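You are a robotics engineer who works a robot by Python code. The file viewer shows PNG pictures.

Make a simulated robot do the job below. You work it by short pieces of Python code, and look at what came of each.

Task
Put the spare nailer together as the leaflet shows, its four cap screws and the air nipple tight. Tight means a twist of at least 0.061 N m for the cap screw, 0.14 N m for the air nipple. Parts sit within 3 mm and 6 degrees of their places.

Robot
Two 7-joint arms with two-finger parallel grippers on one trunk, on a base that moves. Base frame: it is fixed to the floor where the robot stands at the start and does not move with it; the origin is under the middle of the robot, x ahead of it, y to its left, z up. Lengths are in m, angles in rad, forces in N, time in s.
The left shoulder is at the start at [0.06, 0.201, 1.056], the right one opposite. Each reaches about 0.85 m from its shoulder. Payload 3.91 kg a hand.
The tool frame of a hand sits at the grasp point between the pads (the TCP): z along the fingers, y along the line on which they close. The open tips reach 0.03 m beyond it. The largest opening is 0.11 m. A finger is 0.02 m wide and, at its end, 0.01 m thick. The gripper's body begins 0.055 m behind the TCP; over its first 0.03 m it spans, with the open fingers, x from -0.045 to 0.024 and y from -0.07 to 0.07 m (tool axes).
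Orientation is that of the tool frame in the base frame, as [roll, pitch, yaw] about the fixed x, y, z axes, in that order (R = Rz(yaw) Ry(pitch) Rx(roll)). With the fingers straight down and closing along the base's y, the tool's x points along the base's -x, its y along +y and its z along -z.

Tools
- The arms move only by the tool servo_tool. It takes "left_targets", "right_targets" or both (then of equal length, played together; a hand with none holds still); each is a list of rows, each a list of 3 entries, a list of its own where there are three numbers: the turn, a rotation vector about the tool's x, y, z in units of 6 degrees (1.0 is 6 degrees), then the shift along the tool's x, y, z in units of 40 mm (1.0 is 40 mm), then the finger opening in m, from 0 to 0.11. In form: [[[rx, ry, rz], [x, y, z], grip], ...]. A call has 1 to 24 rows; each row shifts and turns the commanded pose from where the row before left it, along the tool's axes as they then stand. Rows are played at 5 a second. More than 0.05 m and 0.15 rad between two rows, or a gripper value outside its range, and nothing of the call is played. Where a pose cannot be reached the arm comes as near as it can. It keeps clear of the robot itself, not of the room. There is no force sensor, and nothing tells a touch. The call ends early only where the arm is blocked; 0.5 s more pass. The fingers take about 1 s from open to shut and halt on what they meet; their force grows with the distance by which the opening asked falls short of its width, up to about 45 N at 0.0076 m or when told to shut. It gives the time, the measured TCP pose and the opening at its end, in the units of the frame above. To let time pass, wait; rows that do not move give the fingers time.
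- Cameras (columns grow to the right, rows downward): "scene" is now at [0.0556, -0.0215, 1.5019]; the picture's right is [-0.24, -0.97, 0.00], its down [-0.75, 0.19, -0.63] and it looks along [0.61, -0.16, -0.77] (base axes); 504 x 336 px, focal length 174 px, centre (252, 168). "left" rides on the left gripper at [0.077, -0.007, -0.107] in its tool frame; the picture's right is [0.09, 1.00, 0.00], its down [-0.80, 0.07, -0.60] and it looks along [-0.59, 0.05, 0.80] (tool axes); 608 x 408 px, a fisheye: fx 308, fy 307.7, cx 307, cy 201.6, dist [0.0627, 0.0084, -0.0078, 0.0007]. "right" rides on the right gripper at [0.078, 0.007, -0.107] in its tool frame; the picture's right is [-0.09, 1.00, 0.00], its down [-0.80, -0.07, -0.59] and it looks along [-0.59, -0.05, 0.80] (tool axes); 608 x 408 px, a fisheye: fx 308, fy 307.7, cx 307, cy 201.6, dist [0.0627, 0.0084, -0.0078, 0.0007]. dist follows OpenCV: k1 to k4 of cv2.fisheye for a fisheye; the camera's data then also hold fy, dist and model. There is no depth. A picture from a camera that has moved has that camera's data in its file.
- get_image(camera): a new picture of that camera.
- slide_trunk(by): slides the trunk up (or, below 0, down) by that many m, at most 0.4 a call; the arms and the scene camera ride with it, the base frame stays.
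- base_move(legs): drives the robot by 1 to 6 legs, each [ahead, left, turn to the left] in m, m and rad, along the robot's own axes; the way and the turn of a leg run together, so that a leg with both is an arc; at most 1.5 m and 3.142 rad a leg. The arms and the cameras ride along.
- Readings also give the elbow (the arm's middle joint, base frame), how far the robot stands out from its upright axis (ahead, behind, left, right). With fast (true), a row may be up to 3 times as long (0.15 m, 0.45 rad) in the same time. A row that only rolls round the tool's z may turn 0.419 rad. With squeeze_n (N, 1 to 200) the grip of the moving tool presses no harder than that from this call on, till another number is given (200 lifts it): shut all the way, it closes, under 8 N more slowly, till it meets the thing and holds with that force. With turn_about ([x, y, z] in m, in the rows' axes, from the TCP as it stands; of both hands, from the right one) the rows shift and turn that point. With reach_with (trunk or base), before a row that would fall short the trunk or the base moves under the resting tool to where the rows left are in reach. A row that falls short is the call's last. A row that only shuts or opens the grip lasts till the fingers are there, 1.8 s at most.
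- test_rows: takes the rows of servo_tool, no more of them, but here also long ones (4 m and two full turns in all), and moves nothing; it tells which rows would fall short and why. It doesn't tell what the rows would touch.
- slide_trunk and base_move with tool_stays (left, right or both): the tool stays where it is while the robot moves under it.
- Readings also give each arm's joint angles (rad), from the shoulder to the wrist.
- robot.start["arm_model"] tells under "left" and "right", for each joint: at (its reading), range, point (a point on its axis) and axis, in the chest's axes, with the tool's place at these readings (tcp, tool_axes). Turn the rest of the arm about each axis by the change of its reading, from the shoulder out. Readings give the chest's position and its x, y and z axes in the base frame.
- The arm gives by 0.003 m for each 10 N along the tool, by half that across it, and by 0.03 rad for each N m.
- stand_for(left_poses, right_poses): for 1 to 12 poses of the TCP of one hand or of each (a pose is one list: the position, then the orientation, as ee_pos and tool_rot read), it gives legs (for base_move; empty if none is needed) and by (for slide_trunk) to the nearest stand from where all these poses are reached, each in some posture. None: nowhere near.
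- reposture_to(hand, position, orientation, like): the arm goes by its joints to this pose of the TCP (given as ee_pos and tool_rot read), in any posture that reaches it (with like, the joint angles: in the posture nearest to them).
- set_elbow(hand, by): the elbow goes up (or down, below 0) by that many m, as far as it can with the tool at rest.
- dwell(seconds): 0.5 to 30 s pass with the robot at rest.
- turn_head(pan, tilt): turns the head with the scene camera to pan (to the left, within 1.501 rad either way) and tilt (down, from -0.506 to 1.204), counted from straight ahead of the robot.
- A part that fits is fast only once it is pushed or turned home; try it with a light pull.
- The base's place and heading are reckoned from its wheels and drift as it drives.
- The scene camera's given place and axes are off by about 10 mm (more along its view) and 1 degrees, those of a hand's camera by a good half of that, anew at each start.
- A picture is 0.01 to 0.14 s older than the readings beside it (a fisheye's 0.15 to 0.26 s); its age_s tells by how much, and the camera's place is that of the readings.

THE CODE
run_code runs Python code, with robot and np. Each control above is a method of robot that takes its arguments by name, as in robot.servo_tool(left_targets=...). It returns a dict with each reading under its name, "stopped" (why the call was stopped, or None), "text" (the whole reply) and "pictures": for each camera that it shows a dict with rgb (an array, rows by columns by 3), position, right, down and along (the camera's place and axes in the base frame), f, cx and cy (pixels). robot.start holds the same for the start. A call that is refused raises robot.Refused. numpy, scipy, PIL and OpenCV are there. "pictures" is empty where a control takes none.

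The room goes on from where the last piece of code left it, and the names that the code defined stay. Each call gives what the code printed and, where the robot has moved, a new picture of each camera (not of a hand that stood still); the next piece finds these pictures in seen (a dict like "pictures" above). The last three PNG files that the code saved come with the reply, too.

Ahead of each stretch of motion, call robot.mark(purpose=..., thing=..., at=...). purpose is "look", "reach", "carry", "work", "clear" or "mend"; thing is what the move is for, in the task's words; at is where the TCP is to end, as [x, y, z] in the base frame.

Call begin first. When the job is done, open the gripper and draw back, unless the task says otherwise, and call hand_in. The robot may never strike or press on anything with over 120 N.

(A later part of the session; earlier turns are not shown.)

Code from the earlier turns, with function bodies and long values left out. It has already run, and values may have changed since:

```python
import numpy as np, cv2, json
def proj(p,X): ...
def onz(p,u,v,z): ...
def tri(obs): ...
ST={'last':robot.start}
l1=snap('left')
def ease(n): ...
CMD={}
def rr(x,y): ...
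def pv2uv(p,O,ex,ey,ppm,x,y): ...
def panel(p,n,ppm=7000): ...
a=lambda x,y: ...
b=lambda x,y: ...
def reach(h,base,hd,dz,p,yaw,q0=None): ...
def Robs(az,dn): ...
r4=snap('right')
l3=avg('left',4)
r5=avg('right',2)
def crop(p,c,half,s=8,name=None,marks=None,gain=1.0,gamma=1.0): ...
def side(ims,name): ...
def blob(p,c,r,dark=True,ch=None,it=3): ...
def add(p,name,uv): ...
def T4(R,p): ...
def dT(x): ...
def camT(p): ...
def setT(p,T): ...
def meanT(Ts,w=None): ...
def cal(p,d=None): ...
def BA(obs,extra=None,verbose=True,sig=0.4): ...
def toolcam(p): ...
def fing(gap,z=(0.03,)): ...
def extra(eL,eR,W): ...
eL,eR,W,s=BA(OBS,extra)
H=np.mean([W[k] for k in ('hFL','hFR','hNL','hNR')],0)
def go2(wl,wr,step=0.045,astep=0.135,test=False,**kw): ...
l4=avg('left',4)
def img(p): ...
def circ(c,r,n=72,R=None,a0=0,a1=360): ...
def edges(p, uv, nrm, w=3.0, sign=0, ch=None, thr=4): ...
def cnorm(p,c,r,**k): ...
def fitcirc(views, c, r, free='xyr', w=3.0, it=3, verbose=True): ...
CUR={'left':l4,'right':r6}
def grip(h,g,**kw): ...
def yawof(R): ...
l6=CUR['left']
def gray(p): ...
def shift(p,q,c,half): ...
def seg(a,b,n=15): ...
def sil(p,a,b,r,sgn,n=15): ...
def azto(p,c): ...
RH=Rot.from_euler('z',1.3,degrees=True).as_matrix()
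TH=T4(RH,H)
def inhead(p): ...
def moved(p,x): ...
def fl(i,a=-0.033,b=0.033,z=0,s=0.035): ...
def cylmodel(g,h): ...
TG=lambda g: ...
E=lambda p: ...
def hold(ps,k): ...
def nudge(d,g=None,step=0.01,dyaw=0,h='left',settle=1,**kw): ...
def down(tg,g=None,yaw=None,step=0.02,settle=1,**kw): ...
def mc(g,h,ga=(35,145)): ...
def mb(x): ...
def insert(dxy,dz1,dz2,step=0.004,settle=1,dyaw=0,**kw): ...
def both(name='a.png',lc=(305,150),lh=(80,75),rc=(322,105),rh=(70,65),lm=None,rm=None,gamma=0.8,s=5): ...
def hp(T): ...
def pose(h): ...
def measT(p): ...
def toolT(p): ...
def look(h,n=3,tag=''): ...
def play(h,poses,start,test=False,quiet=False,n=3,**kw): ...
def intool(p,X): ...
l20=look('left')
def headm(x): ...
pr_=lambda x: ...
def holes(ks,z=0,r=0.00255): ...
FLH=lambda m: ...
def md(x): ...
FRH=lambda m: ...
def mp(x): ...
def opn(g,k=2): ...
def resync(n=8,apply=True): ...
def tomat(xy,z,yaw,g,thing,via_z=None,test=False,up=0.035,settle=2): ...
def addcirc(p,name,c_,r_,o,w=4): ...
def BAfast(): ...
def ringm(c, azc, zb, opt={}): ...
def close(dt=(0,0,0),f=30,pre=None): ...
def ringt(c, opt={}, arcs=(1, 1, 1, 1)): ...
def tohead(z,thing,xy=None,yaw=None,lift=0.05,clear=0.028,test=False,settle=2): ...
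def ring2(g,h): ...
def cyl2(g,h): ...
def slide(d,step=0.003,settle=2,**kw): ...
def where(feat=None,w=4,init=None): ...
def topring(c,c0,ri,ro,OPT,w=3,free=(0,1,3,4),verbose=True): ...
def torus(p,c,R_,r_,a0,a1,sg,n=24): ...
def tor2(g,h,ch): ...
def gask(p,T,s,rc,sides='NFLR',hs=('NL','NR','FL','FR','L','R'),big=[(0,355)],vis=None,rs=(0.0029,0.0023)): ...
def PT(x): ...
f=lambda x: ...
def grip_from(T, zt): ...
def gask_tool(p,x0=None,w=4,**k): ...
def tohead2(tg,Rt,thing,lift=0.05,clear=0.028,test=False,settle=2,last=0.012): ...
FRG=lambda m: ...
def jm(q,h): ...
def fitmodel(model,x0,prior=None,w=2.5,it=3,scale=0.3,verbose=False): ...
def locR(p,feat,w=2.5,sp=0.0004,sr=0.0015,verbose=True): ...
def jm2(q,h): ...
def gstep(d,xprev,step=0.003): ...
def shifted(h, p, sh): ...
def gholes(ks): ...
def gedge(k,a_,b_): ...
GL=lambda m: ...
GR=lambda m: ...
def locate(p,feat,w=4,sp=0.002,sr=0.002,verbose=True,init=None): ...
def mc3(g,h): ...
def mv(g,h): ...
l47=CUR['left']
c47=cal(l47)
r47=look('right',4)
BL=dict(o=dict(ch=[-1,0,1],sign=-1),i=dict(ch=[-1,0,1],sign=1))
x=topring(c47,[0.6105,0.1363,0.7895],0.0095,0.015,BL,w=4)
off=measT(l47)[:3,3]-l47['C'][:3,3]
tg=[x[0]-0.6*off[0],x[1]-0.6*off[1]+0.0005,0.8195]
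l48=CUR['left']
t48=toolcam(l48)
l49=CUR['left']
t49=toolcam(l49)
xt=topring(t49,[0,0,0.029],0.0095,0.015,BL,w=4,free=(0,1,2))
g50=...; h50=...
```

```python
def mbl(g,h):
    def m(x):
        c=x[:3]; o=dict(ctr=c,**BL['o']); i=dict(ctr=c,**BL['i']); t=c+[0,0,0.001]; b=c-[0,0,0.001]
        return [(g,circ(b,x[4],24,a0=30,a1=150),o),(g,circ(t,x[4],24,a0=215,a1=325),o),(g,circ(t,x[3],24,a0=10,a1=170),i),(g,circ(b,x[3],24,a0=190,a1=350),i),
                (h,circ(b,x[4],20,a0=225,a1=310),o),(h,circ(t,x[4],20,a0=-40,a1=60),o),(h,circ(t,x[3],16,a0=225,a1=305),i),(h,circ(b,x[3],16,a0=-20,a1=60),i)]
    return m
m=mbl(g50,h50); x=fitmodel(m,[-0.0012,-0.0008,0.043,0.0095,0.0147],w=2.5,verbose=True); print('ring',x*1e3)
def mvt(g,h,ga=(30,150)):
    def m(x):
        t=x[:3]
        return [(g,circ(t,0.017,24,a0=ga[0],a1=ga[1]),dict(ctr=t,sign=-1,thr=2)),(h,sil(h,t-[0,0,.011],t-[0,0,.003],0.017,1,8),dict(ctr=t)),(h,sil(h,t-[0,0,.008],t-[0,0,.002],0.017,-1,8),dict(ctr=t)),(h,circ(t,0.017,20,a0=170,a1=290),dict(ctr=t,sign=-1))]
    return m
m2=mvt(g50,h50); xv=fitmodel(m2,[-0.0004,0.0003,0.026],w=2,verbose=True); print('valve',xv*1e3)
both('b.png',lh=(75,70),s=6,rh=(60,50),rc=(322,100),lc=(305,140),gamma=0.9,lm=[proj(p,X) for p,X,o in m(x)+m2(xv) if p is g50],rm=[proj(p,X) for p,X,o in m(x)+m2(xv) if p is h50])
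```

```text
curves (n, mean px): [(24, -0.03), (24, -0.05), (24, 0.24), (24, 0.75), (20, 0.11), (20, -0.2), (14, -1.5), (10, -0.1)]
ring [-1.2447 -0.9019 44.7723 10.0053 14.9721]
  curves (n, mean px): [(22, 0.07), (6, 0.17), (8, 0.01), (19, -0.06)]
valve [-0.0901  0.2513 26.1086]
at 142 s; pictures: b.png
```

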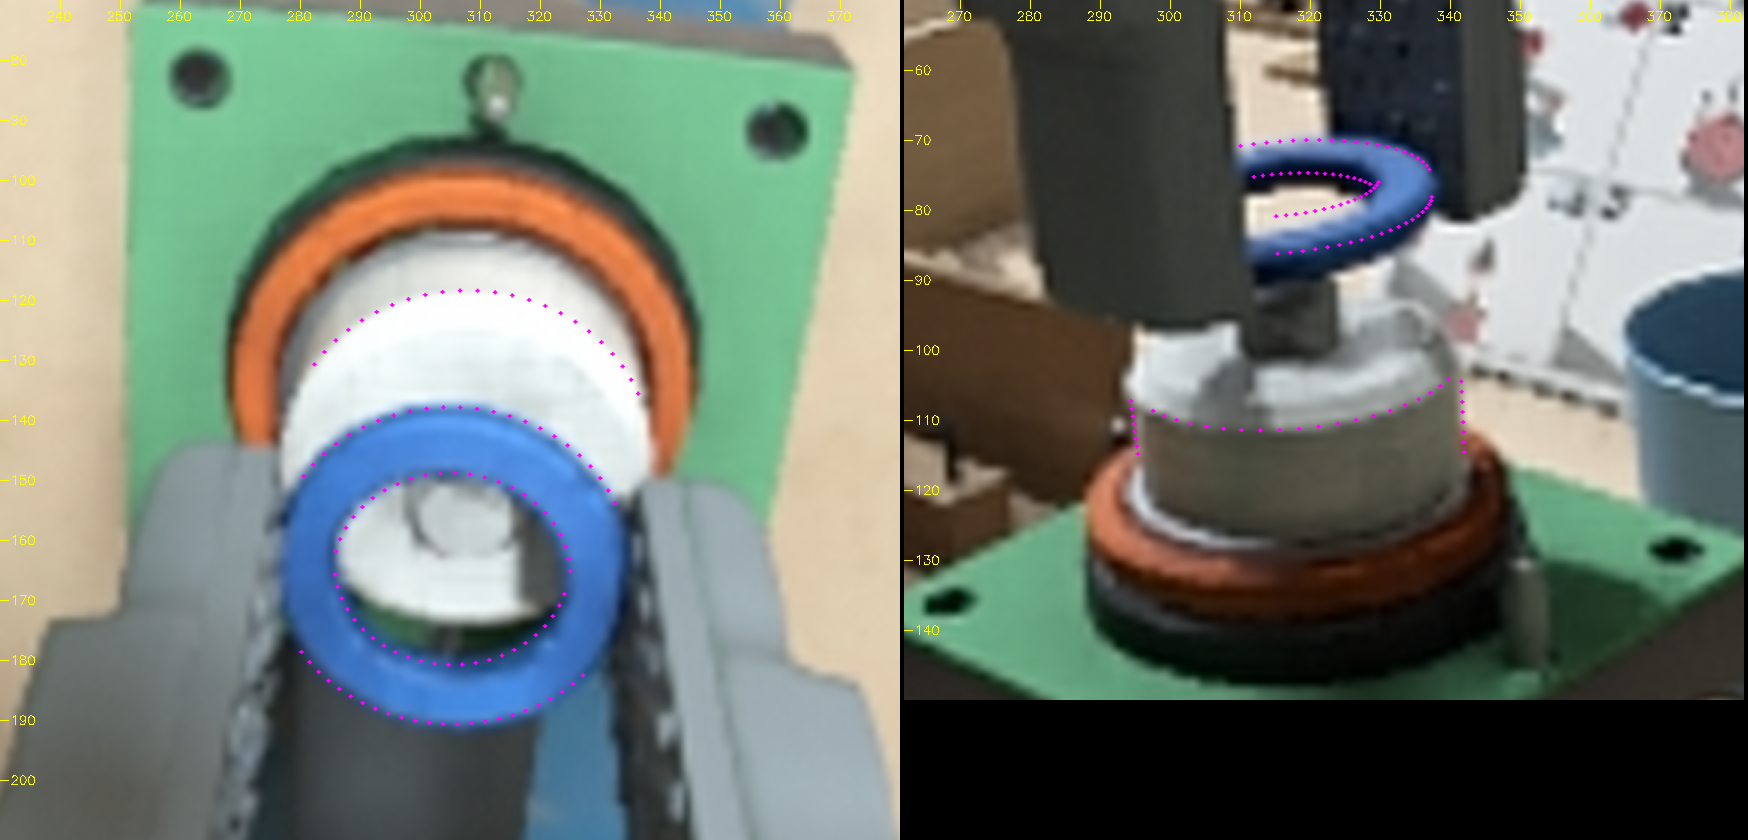

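```python
robot.mark(purpose='carry',thing='blue ring onto the valve (step 9)',at=[H[0],H[1],1.021])
slide([0.001,0.0005,-0.0105])
l51,r51=CUR['left'],CUR['right']; g51=locate(l51,GL,verbose=False); h51=locR(r51,GR,verbose=False); print('tool',TG(g51)[:3,3]*1e3,'cmd',hp(l51['C']))
m=mbl(g51,h51); x=fitmodel(m,[-0.0002,-0.0002,0.0335,0.0097,0.0149],w=2.5,verbose=True); print('ring',x*1e3)
both('a.png',lh=(60,60),s=7,rh=(50,40),rc=(320,105),lc=(305,150),gamma=0.9,lm=[proj(p,X) for p,X,o in m(x) if p is g51],rm=[proj(p,X) for p,X,o in m(x) if p is h51])
```

```text
t=143.8 left [ 0.606  -0.4436  1.0232] gap 0.0284 err mm [-0.2  0.2  0.7] deg [0.01 0.04 0.28] q [-0.468, 0.663, 0.031, 1.456, -0.347, 1.213, -0.513] 
tool [ 0.3314  0.5818 62.9132] cmd [ 0.4     0.9    59.7731]
  curves (n, mean px): [(24, -0.13), (24, -0.14), (24, 0.44), (24, 0.27), (20, 0.05), (20, 0.19), (14, -0.95), (16, -0.9)]
ring [ 0.4827  0.3918 34.5654 10.1611 14.8405]
at 144 s; pictures: scene, left, a.png
```

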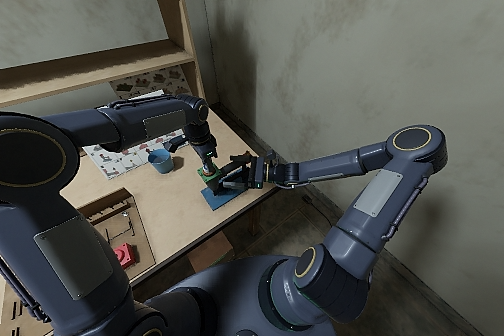

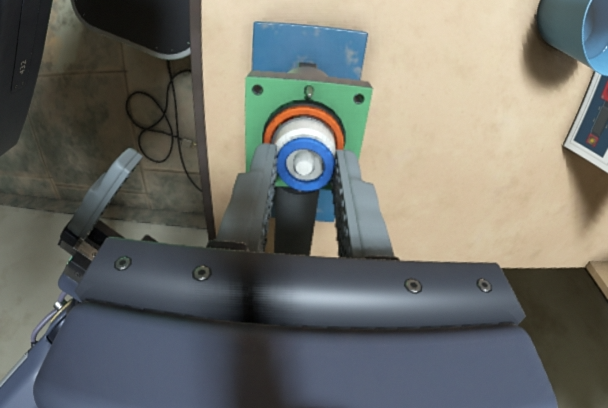

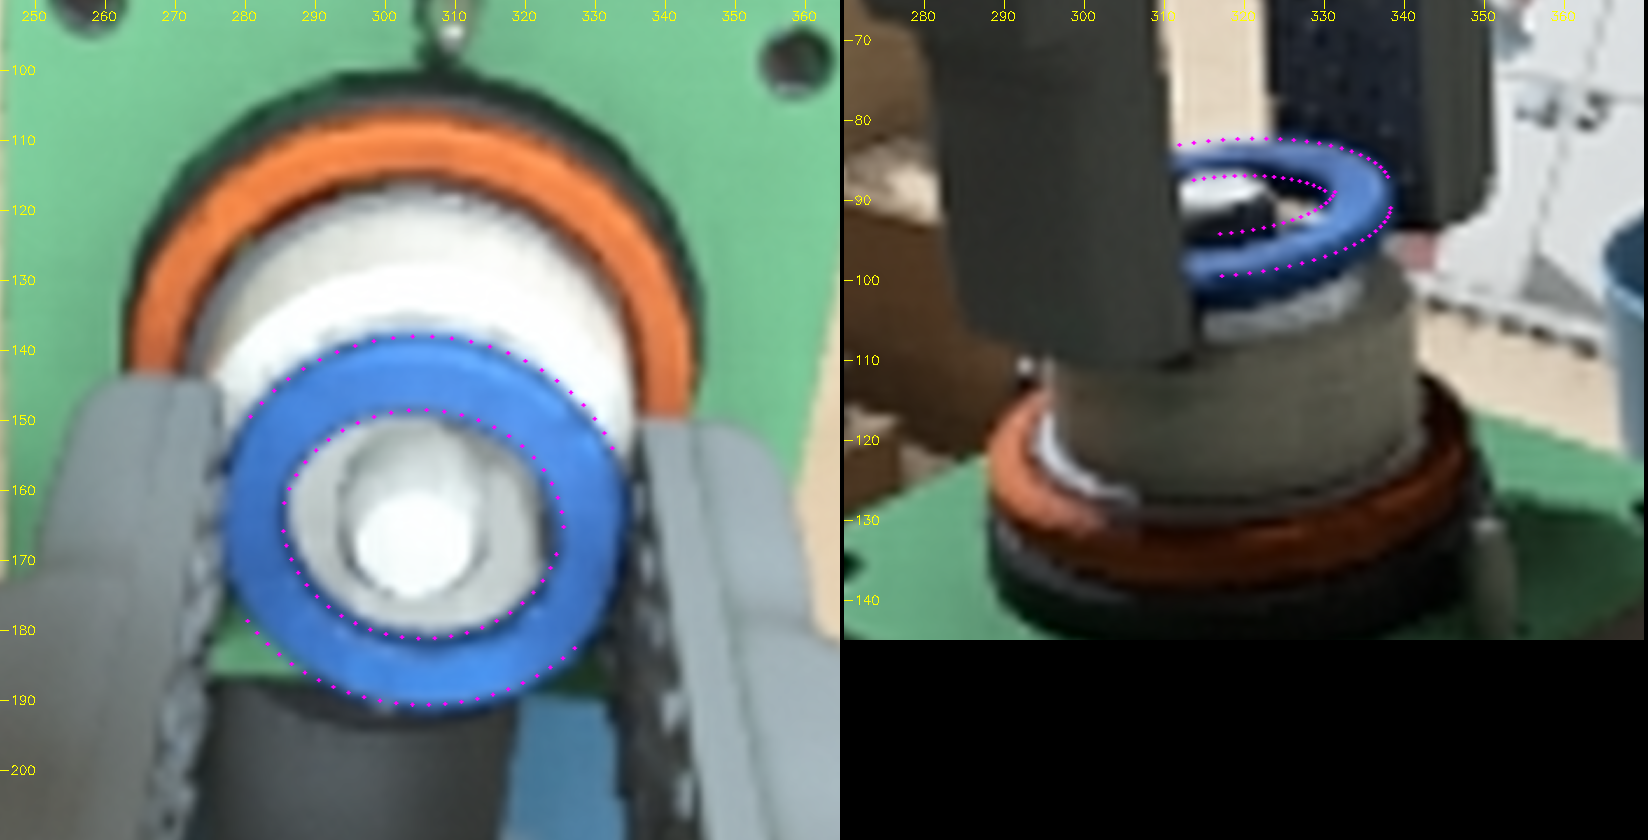

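```python
for z in (0.028,0.030,0.032): print(z,proj(h51,[[-0.0138,-0.0095,z],[0.0148,-0.0095,z]]))
slide([-0.0004,-0.0003,-0.0024],settle=1)
robot.mark(purpose='clear',thing='blue ring (step 9)',at=[float(v) for v in CMD['left'][0]])
opn(0.042,3); look('right')
l52,r52=CUR['left'],CUR['right']; g52=locate(l52,GL,verbose=False); h52=locR(r52,GR,verbose=False); print('tool',TG(g52)[:3,3]*1e3,'cmd',hp(l52['C']))
m=mbl(g52,h52); x=fitmodel(m,[0,0,0.029,0.0097,0.0149],w=2.5,verbose=True); print('ring',x*1e3)
both('b.png',lh=(60,60),s=7,rh=(50,40),rc=(320,105),lc=(305,150),gamma=0.9,lm=[proj(p,X) for p,X,o in m(x) if p is g52],rm=[proj(p,X) for p,X,o in m(x) if p is h52])
side([crop(l4,(114,141),20,12),crop(l6,(92,167),20,12),crop(l20,(44,183),20,12),crop(r4,(363,191),14,17)],'c.png')
```

```text
0.028 [[313.291  108.8072]
 [341.6009  95.9077]]
0.03 [[313.0247 106.0647]
 [341.4786  93.3262]]
0.032 [[312.7554 103.2991]
 [341.354   90.726 ]]
t=144.5 left [ 0.6051 -0.4444  1.0231] gap 0.0284 err mm [-0.7 -0.2  3. ] deg [-0.03 -0.02  0.29] q [-0.469, 0.663, 0.03, 1.459, -0.349, 1.21, -0.51] 
t=145.7 left [ 0.6057 -0.4444  1.021 ] gap 0.0423 err mm [-0.1 -0.3  0.9] deg [-0.01 -0.06  0.23] q [-0.469, 0.667, 0.03, 1.461, -0.349, 1.206, -0.51] 
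tool [-0.4326  0.2322 60.4365] cmd [-0.      0.6    57.3731]
  curves (n, mean px): [(24, -0.27), (24, -0.03), (24, 0.21), (24, -0.08), (19, 0.24), (20, 0.78), (16, -0.43), (9, -0.46)]
ring [ 0.1704  0.1962 31.5118 10.1238 14.9191]
at 146 s; pictures: scene, left, b.png, c.png
```

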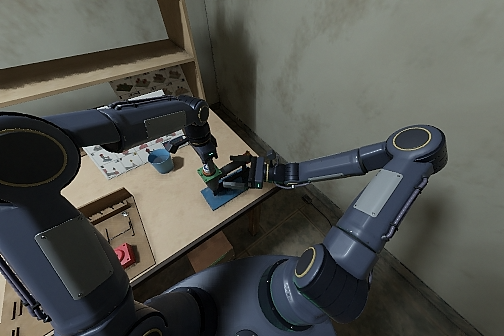

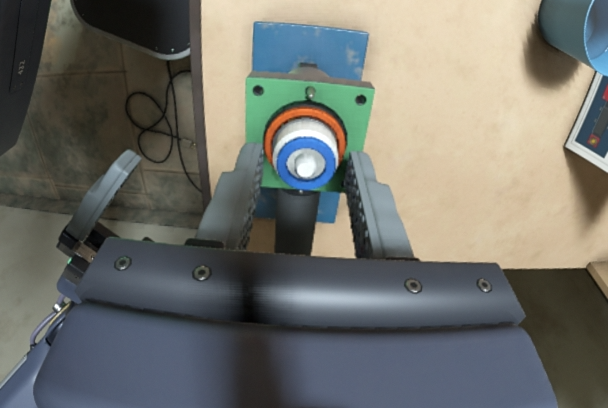

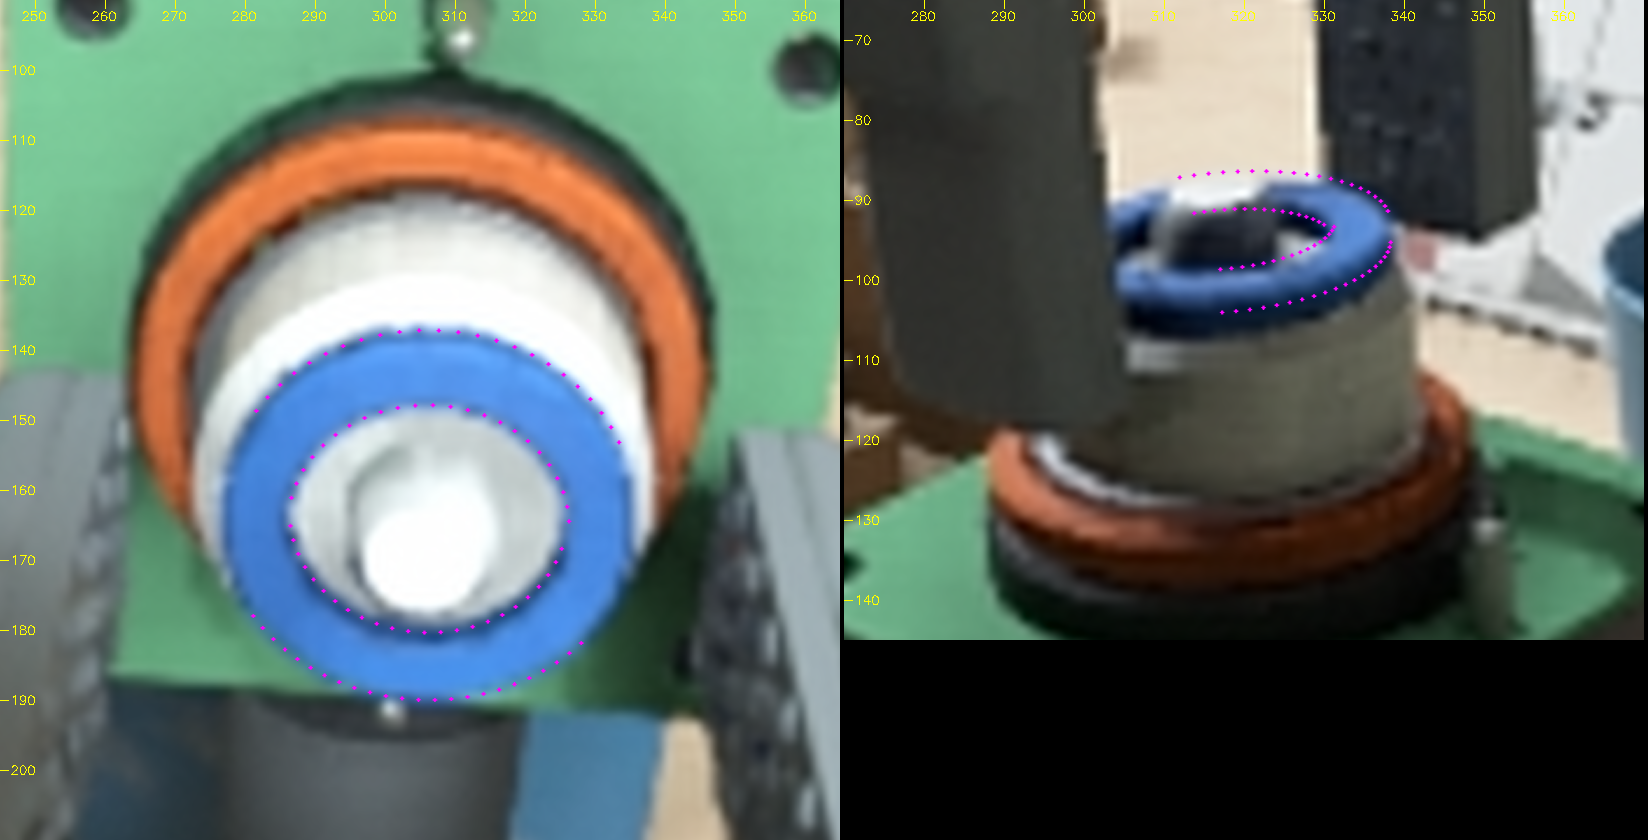

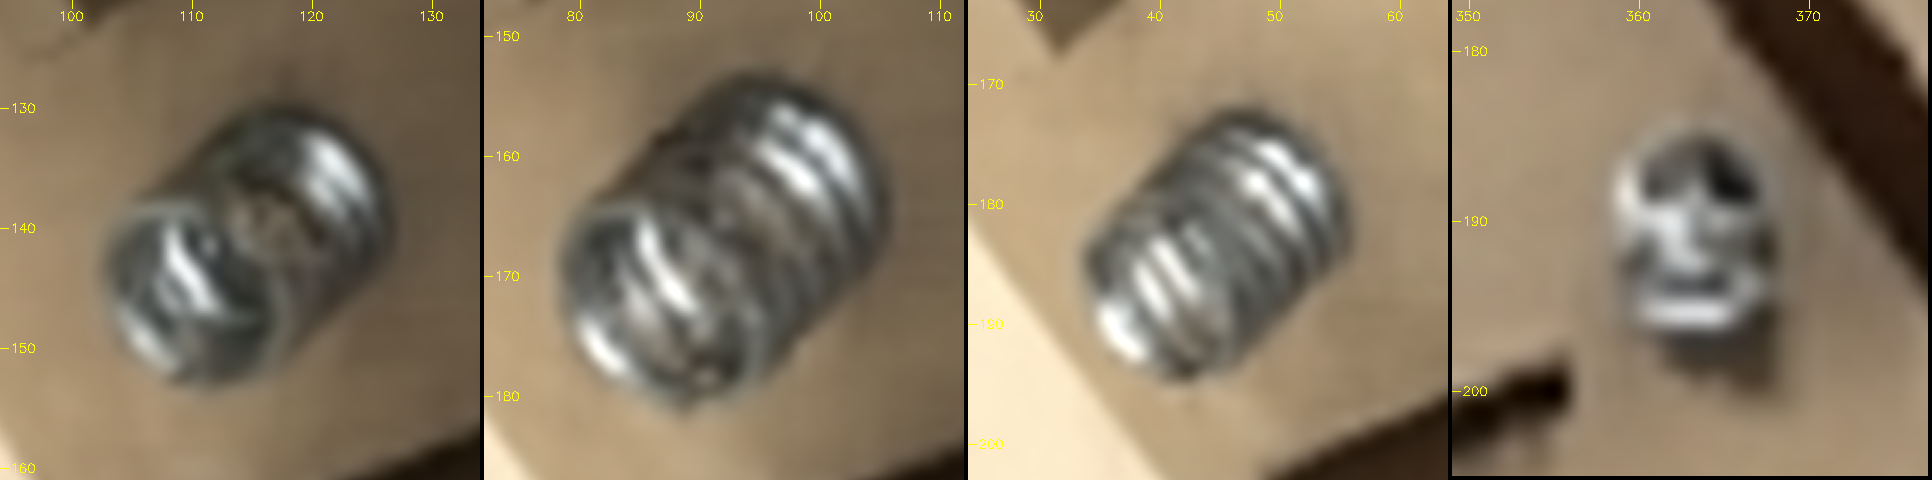

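```python
print(tri([(cal(l4),110.3,145.6),(cal(l6),87.3,172.3),(cal(l20),40.5,187.8),(cal(l3),496.5,109.3)]))
tomat([0.7395,-0.0885],0.866,-20,0.034,'spring (step 10)',via_z=0.95)
l53=CUR['left']; c53=cal(l53); r53=look('right',4)
side([crop(l53,(305,130),(50,45),8,gamma=0.8,marks=[proj(c53,circ([0.7393,-0.0892,0.804],0.008,24))]),crop(r53,(322,120),(70,50),7,gamma=0.8)],'a.png')
```

```text
(array([ 0.7402, -0.0909,  0.8027]), [0.0013, 0.0008, 0.0015, 0.001])
t=149.9 left [ 0.7375 -0.0889  0.8656] gap 0.0336 err mm [-2.  -0.4 -0.4] deg [-0.17  0.19 -0.08] q [0.211, 0.654, -0.319, 1.581, -0.166, 0.782, -0.312]
at 150 s; pictures: scene, left, a.png
```

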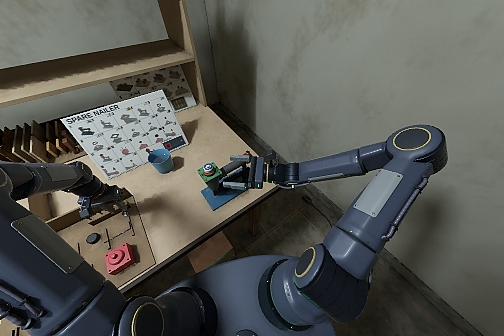

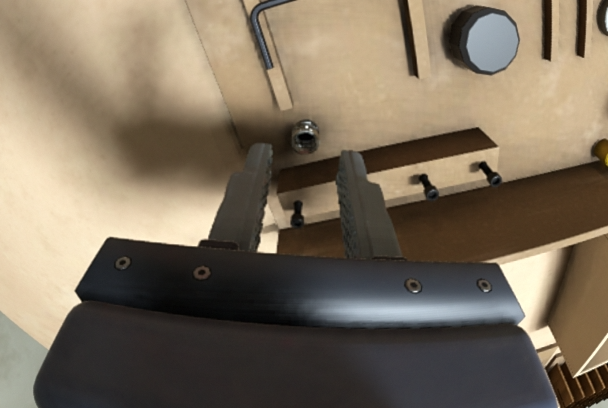

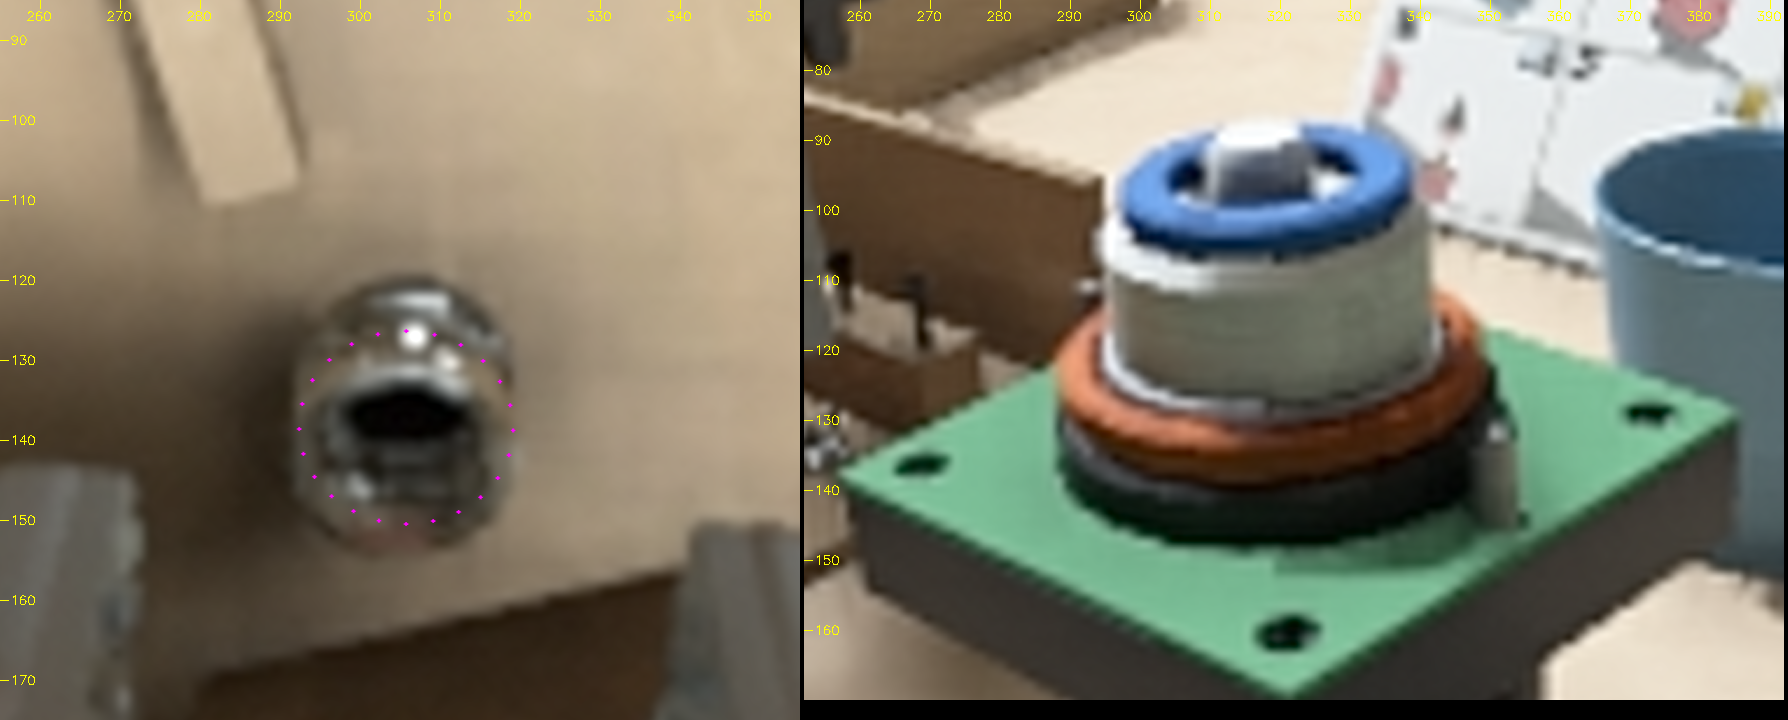

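```python
a_=onz(c53,306,119.5,0.7872); hd=np.array([np.cos(np.radians(-20)),np.sin(np.radians(-20)),0]); sc_=a_+hd*0.0082; print(sc_)
for z in (0.802,0.804,0.806,0.808): print(z,proj(c53,np.r_[(sc_+hd*0.0082)[:2],z]))
off=measT(l53)[:3,3]-l53['C'][:3,3]
tg=[sc_[0]-0.6*off[0],sc_[1]-0.6*off[1],0.7865+0.008+0.0318]
robot.mark(purpose='reach',thing='spring (step 10)',at=[float(v) for v in tg])
down(tg,0.028,-20,step=0.015,settle=2)
l54=CUR['left']; t54=toolcam(l54)
crop(l54,(305,160),(50,45),8,'c.png',gamma=0.8,marks=[proj(t54,circ([0,0,0.0398],0.0082,24)),(proj(t54,circ([0,0,0.0215],0.0082,24)),(0,255,255))])
```

```text
[ 0.7416 -0.0907  0.7872]
0.802 [303.3458 152.8915]
0.804 [303.2782 154.4158]
0.806 [303.2094 155.968 ]
0.808 [303.1395 157.5489]
t=151.2 left [ 0.7432 -0.0915  0.8277] gap 0.0282 err mm [ 0.5 -1.1  1.4] deg [-0.1   0.39  0.43] q [0.243, 0.749, -0.311, 1.557, -0.154, 0.712, -0.307]
at 151 s; pictures: scene, left, c.png
```

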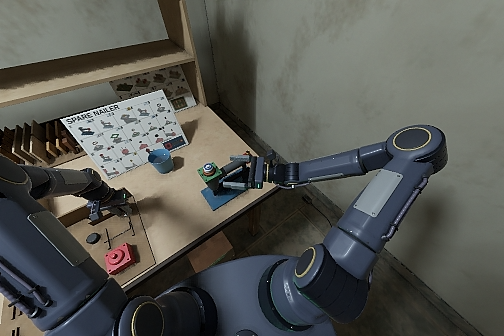

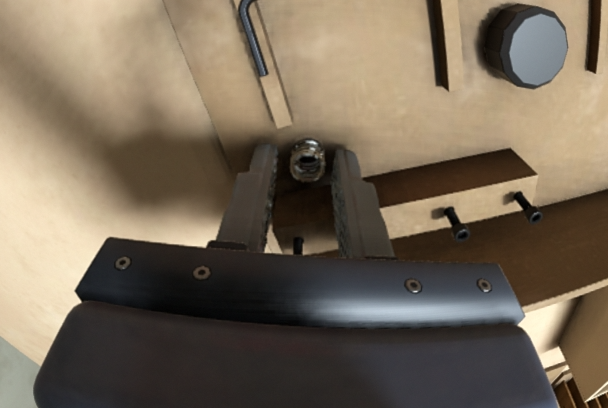

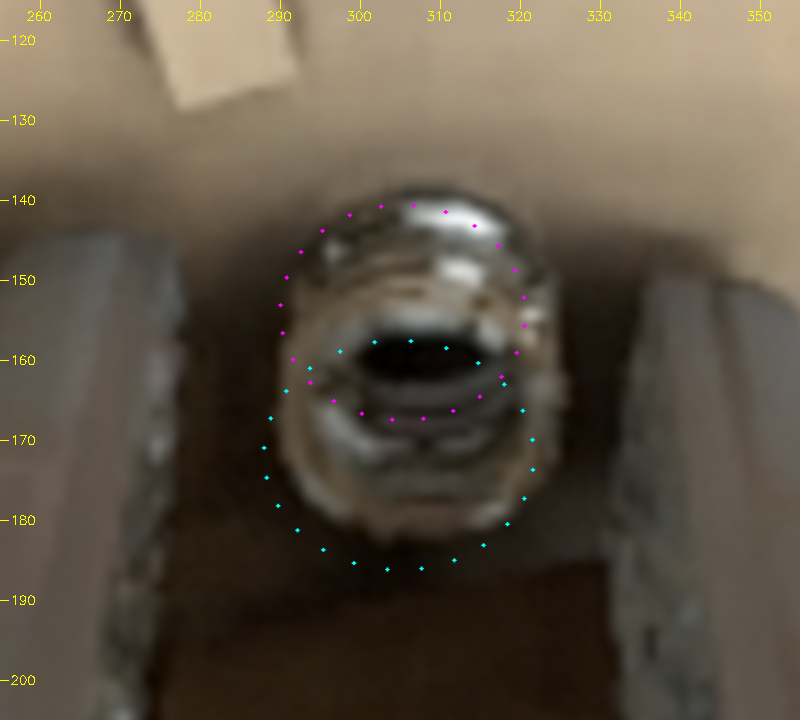

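```python
close((0.001,0.0012,0.0008),15)
l55=CUR['left']
if ST['last']['left_finger_gap']>0.012:
    HX=(TH@[0.0,0.0005,0,1])[:2]
    tohead(1.0415,'spring (step 10)',lift=0.06); look('right')
    l56,r56=CUR['left'],CUR['right']; g56=locate(l56,GL); h56=locR(r56,GR); print('tool',TG(g56)[:3,3]*1e3,'cmd',hp(l56['C']))
    both('a.png',lh=(45,45),s=9,rh=(40,40),rc=(318,80),lc=(305,150),gamma=0.8)
```

```text
t=152.9 left [ 0.7406 -0.0891  0.8257] gap 0.0166 err mm [-1.6 -0.2  0.2] deg [-0.25  0.32  0.4 ] q [0.25, 0.747, -0.309, 1.564, -0.152, 0.707, -0.314] 
t=157.7 left [ 0.6054 -0.4454  1.0419] gap 0.0166 err mm [-0.4 -1.2  0.4] deg [-0.14 -0.04  0.32] q [-0.482, 0.644, 0.031, 1.428, -0.339, 1.26, -0.515] 
  curves (n, mean px): [(20, 0.12), (20, 0.08), (15, 0.12), (15, 0.14), (15, -0.03)]
  camera shift mm [-0.51 -1.12  3.26] deg [-0.03  0.01  0.03]
  curves (n, mean px): [(19, 0.2), (20, 0.3), (20, 0.18), (15, -0.04), (15, 0.02)]
  right camera shift mm [-0.21 -0.27 -0.08] deg [ 0.01 -0.02  0.  ]
tool [-0.7555 -1.39   82.287 ] cmd [ 0.      0.5    78.7731]
at 158 s; pictures: scene, left, a.png
```

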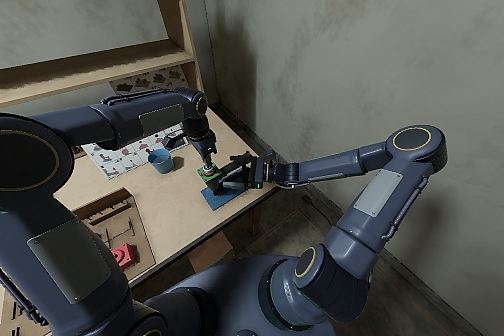

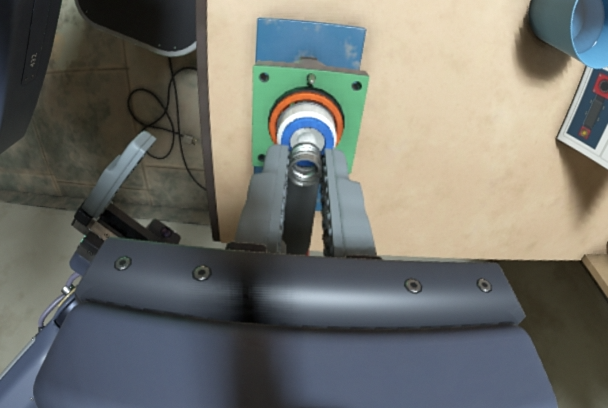

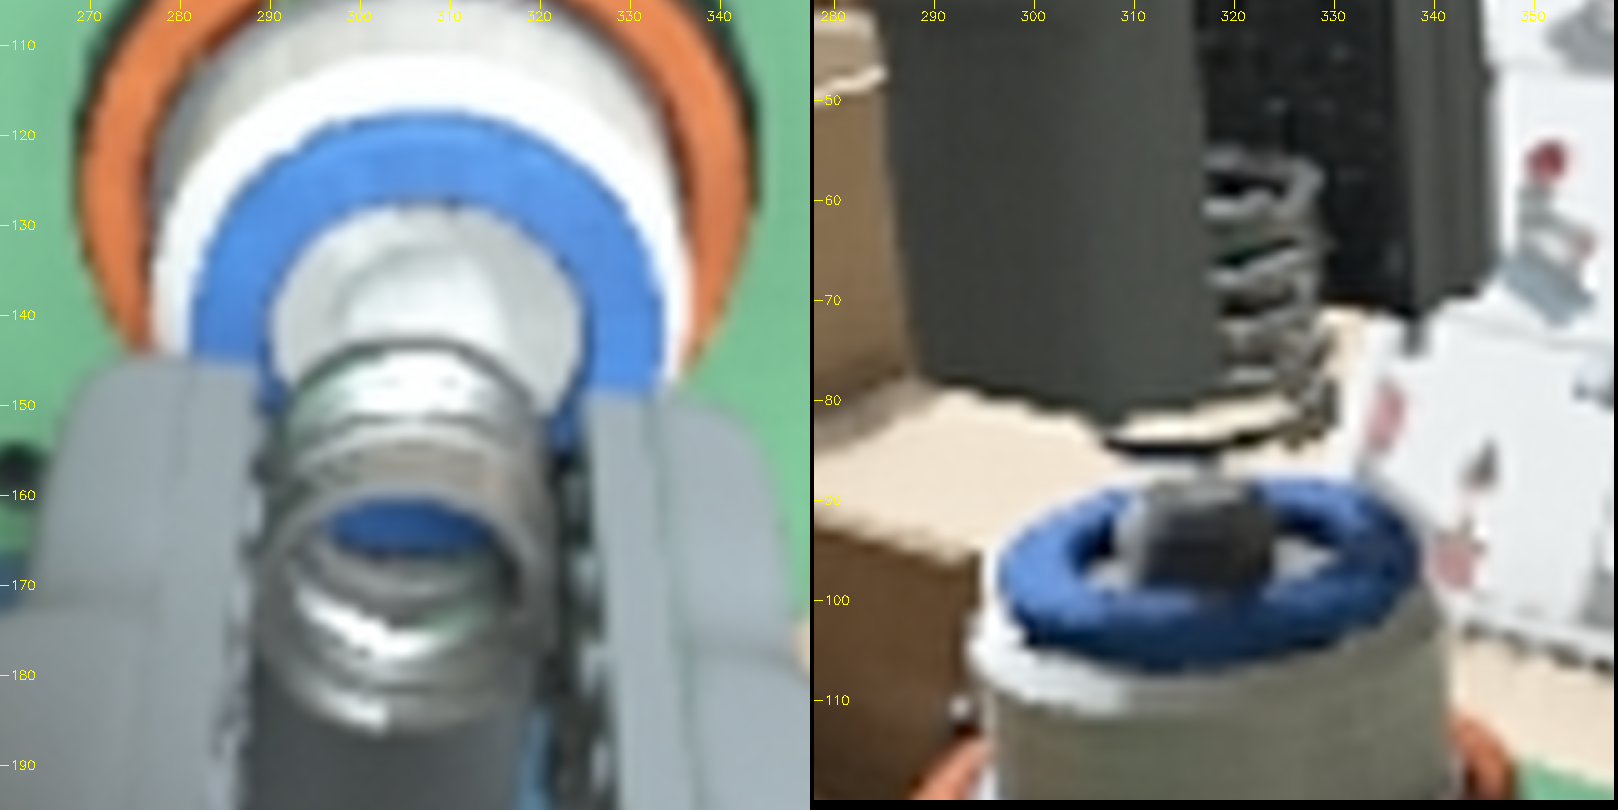

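```python
def msp(g,h):
    def m(x):
        b=x[:3]; r=x[3]
        return [(g,circ(b+[0,0,0.001],r,20,a0=30,a1=150),dict(ctr=b,sign=1,w=2)),(g,circ(b+[0,0,0.0165],r,16,a0=225,a1=315),dict(ctr=b+[0,0,0.0165],wt=0.3)),(h,circ(b,r-0.0005,16,a0=170,a1=290),dict(ctr=b,sign=1)),(h,sil(h,b+[0,0,0.0005],b+[0,0,0.004],r,1,5),dict(ctr=b,sign=1))]
    return m
m=msp(g56,h56); x=fitmodel(m,[-0.0007,-0.003,0.041,0.0087],lambda x:[(x[3]-0.0087)/0.0002],w=2.5,verbose=True); print('spring',x*1e3)
robot.mark(purpose='carry',thing='spring onto the valve stem (step 10)',at=[H[0],H[1],1.029])
d=np.array([0.0004,0.002,-0.003]); slide(d)
l57,r57=CUR['left'],CUR['right']; g57=locate(l57,GL,verbose=False); h57=locR(r57,GR,verbose=False); print('tool',TG(g57)[:3,3]*1e3,'cmd',hp(l57['C']))
m=msp(g57,h57); x0=x.copy(); x0[:3]+=TG(g57)[:3,3]-TG(g56)[:3,3]; x=fitmodel(m,x0,lambda x:[(x[3]-0.0087)/0.0002],w=2.5,verbose=True); print('spring',x*1e3)
both('b.png',lh=(45,45),s=9,rh=(40,40),rc=(318,80),lc=(305,150),gamma=0.8,lm=[proj(p,X) for p,X,o in m(x) if p is g57],rm=[proj(p,X) for p,X,o in m(x) if p is h57])
```

```text
curves (n, mean px): [(20, 0.0), (16, -0.19), (16, -0.05), (5, 0.02)]
spring [-0.6018 -2.6379 41.5528  8.6041]
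t=158.5 left [ 0.6056 -0.4417  1.0401] gap 0.0166 err mm [-0.6  0.5  1.6] deg [-0.13  0.    0.37] q [-0.476, 0.642, 0.031, 1.436, -0.34, 1.25, -0.518] 
tool [ 0.3421  2.189  79.2285] cmd [ 0.4     2.5    75.7731]
  curves (n, mean px): [(20, 0.01), (16, -0.69), (16, -0.01), (5, 0.24)]
spring [ 0.4427  1.2285 38.5611  8.4934]
at 159 s; pictures: scene, left, b.png
```

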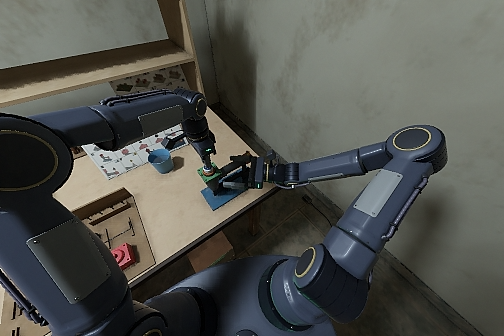

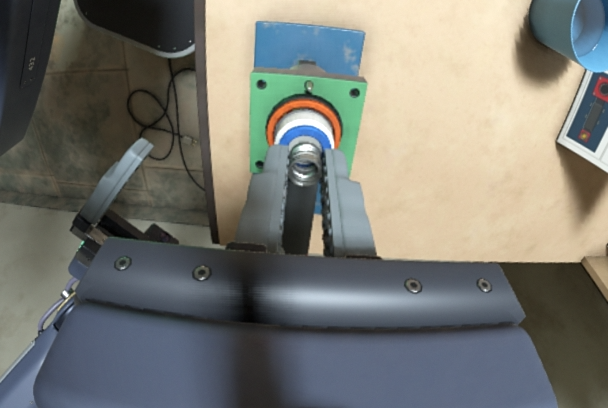

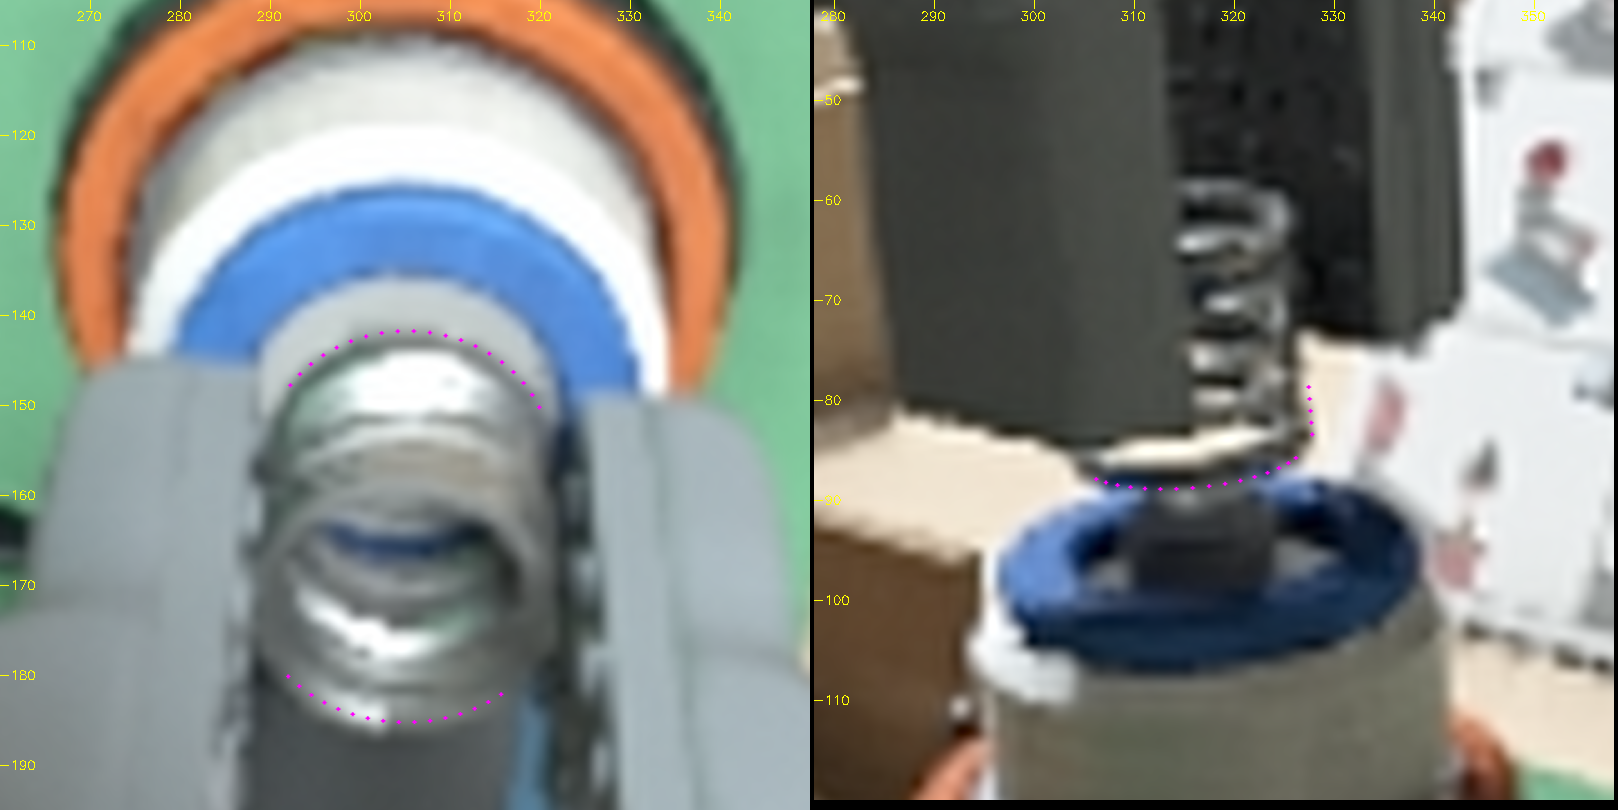

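```python
slide([-0.0005,-0.001,-0.0098],step=0.0025)
l58,r58=CUR['left'],CUR['right']; g58=locate(l58,GL,verbose=False); h58=locR(r58,GR,verbose=False); print('tool',TG(g58)[:3,3]*1e3,'cmd',hp(l58['C']))
both('a.png',lh=(45,45),s=9,rh=(40,40),rc=(318,88),lc=(305,155),gamma=0.8)
```

```text
t=160.2 left [ 0.6078 -0.4432  1.0298] gap 0.0166 err mm [2.2 0.1 1.1] deg [-0.11 -0.05  0.34] q [-0.471, 0.654, 0.028, 1.45, -0.344, 1.223, -0.517] 
tool [ 0.3846  1.3633 69.6122] cmd [-0.1     1.5    65.9731]
at 160 s; pictures: scene, left, a.png
```

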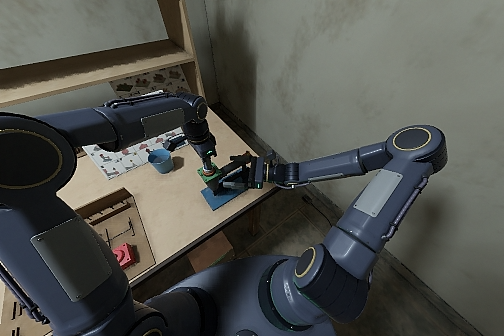

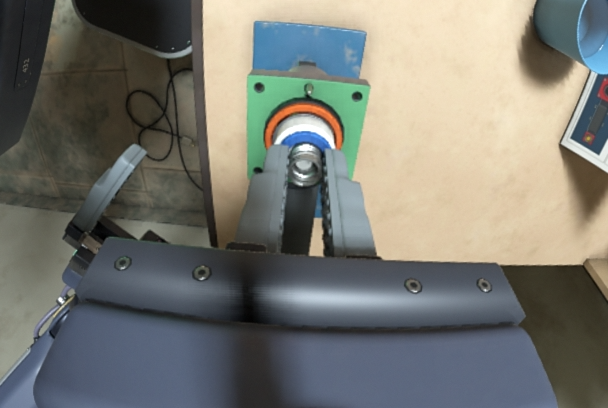

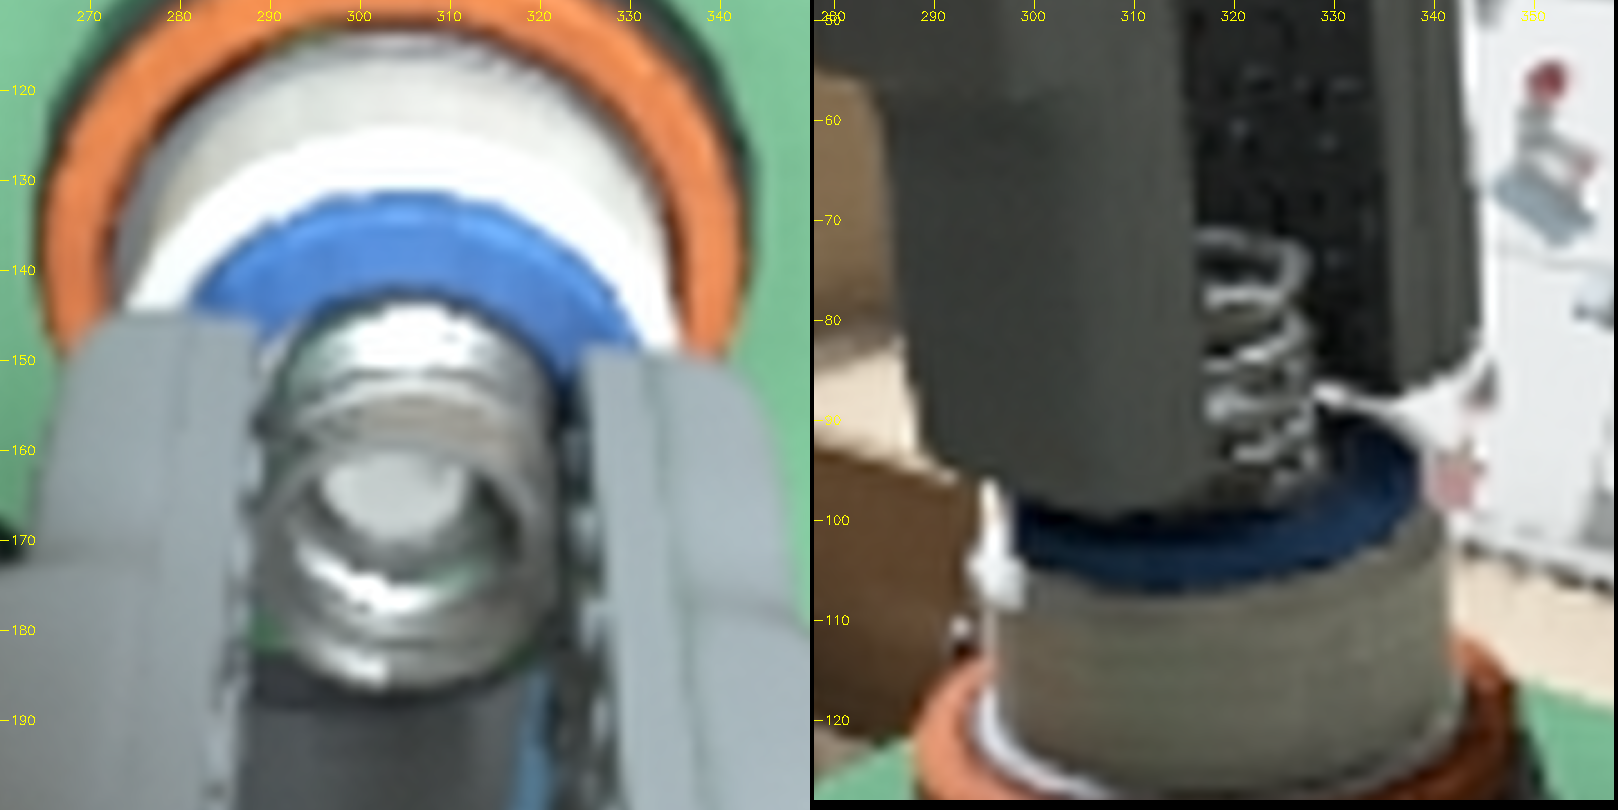

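```python
p,R=pose('left'); p1=p+RH@[-0.0004,0,-0.0009]
play('left',[(p1,R,0.0),(p1,R,0.0),(p1,R,0.03),(p1,R,0.03)],(p,R),squeeze_n=40); look('right')
both('b.png',lh=(45,45),s=8,rh=(40,40),rc=(318,88),lc=(305,155),gamma=0.8)
CAP=np.mean([W[k] for k in ('cFL','cFR','cNL','cNR')],0); print(CAP)
side([crop(l1,(311,35),(45,38),9),crop(r5,(195,140),(30,28),12)],'c.png')
```

```text
t=161.3 left [ 0.6057 -0.4431  1.0283] gap 0.0305 err mm [0.4 0.1 0.5] deg [-0.04 -0.02  0.02] q [-0.471, 0.656, 0.03, 1.452, -0.346, 1.223, -0.518] 
[ 0.563  -0.0462  0.8243]
at 161 s; pictures: scene, left, b.png, c.png
```

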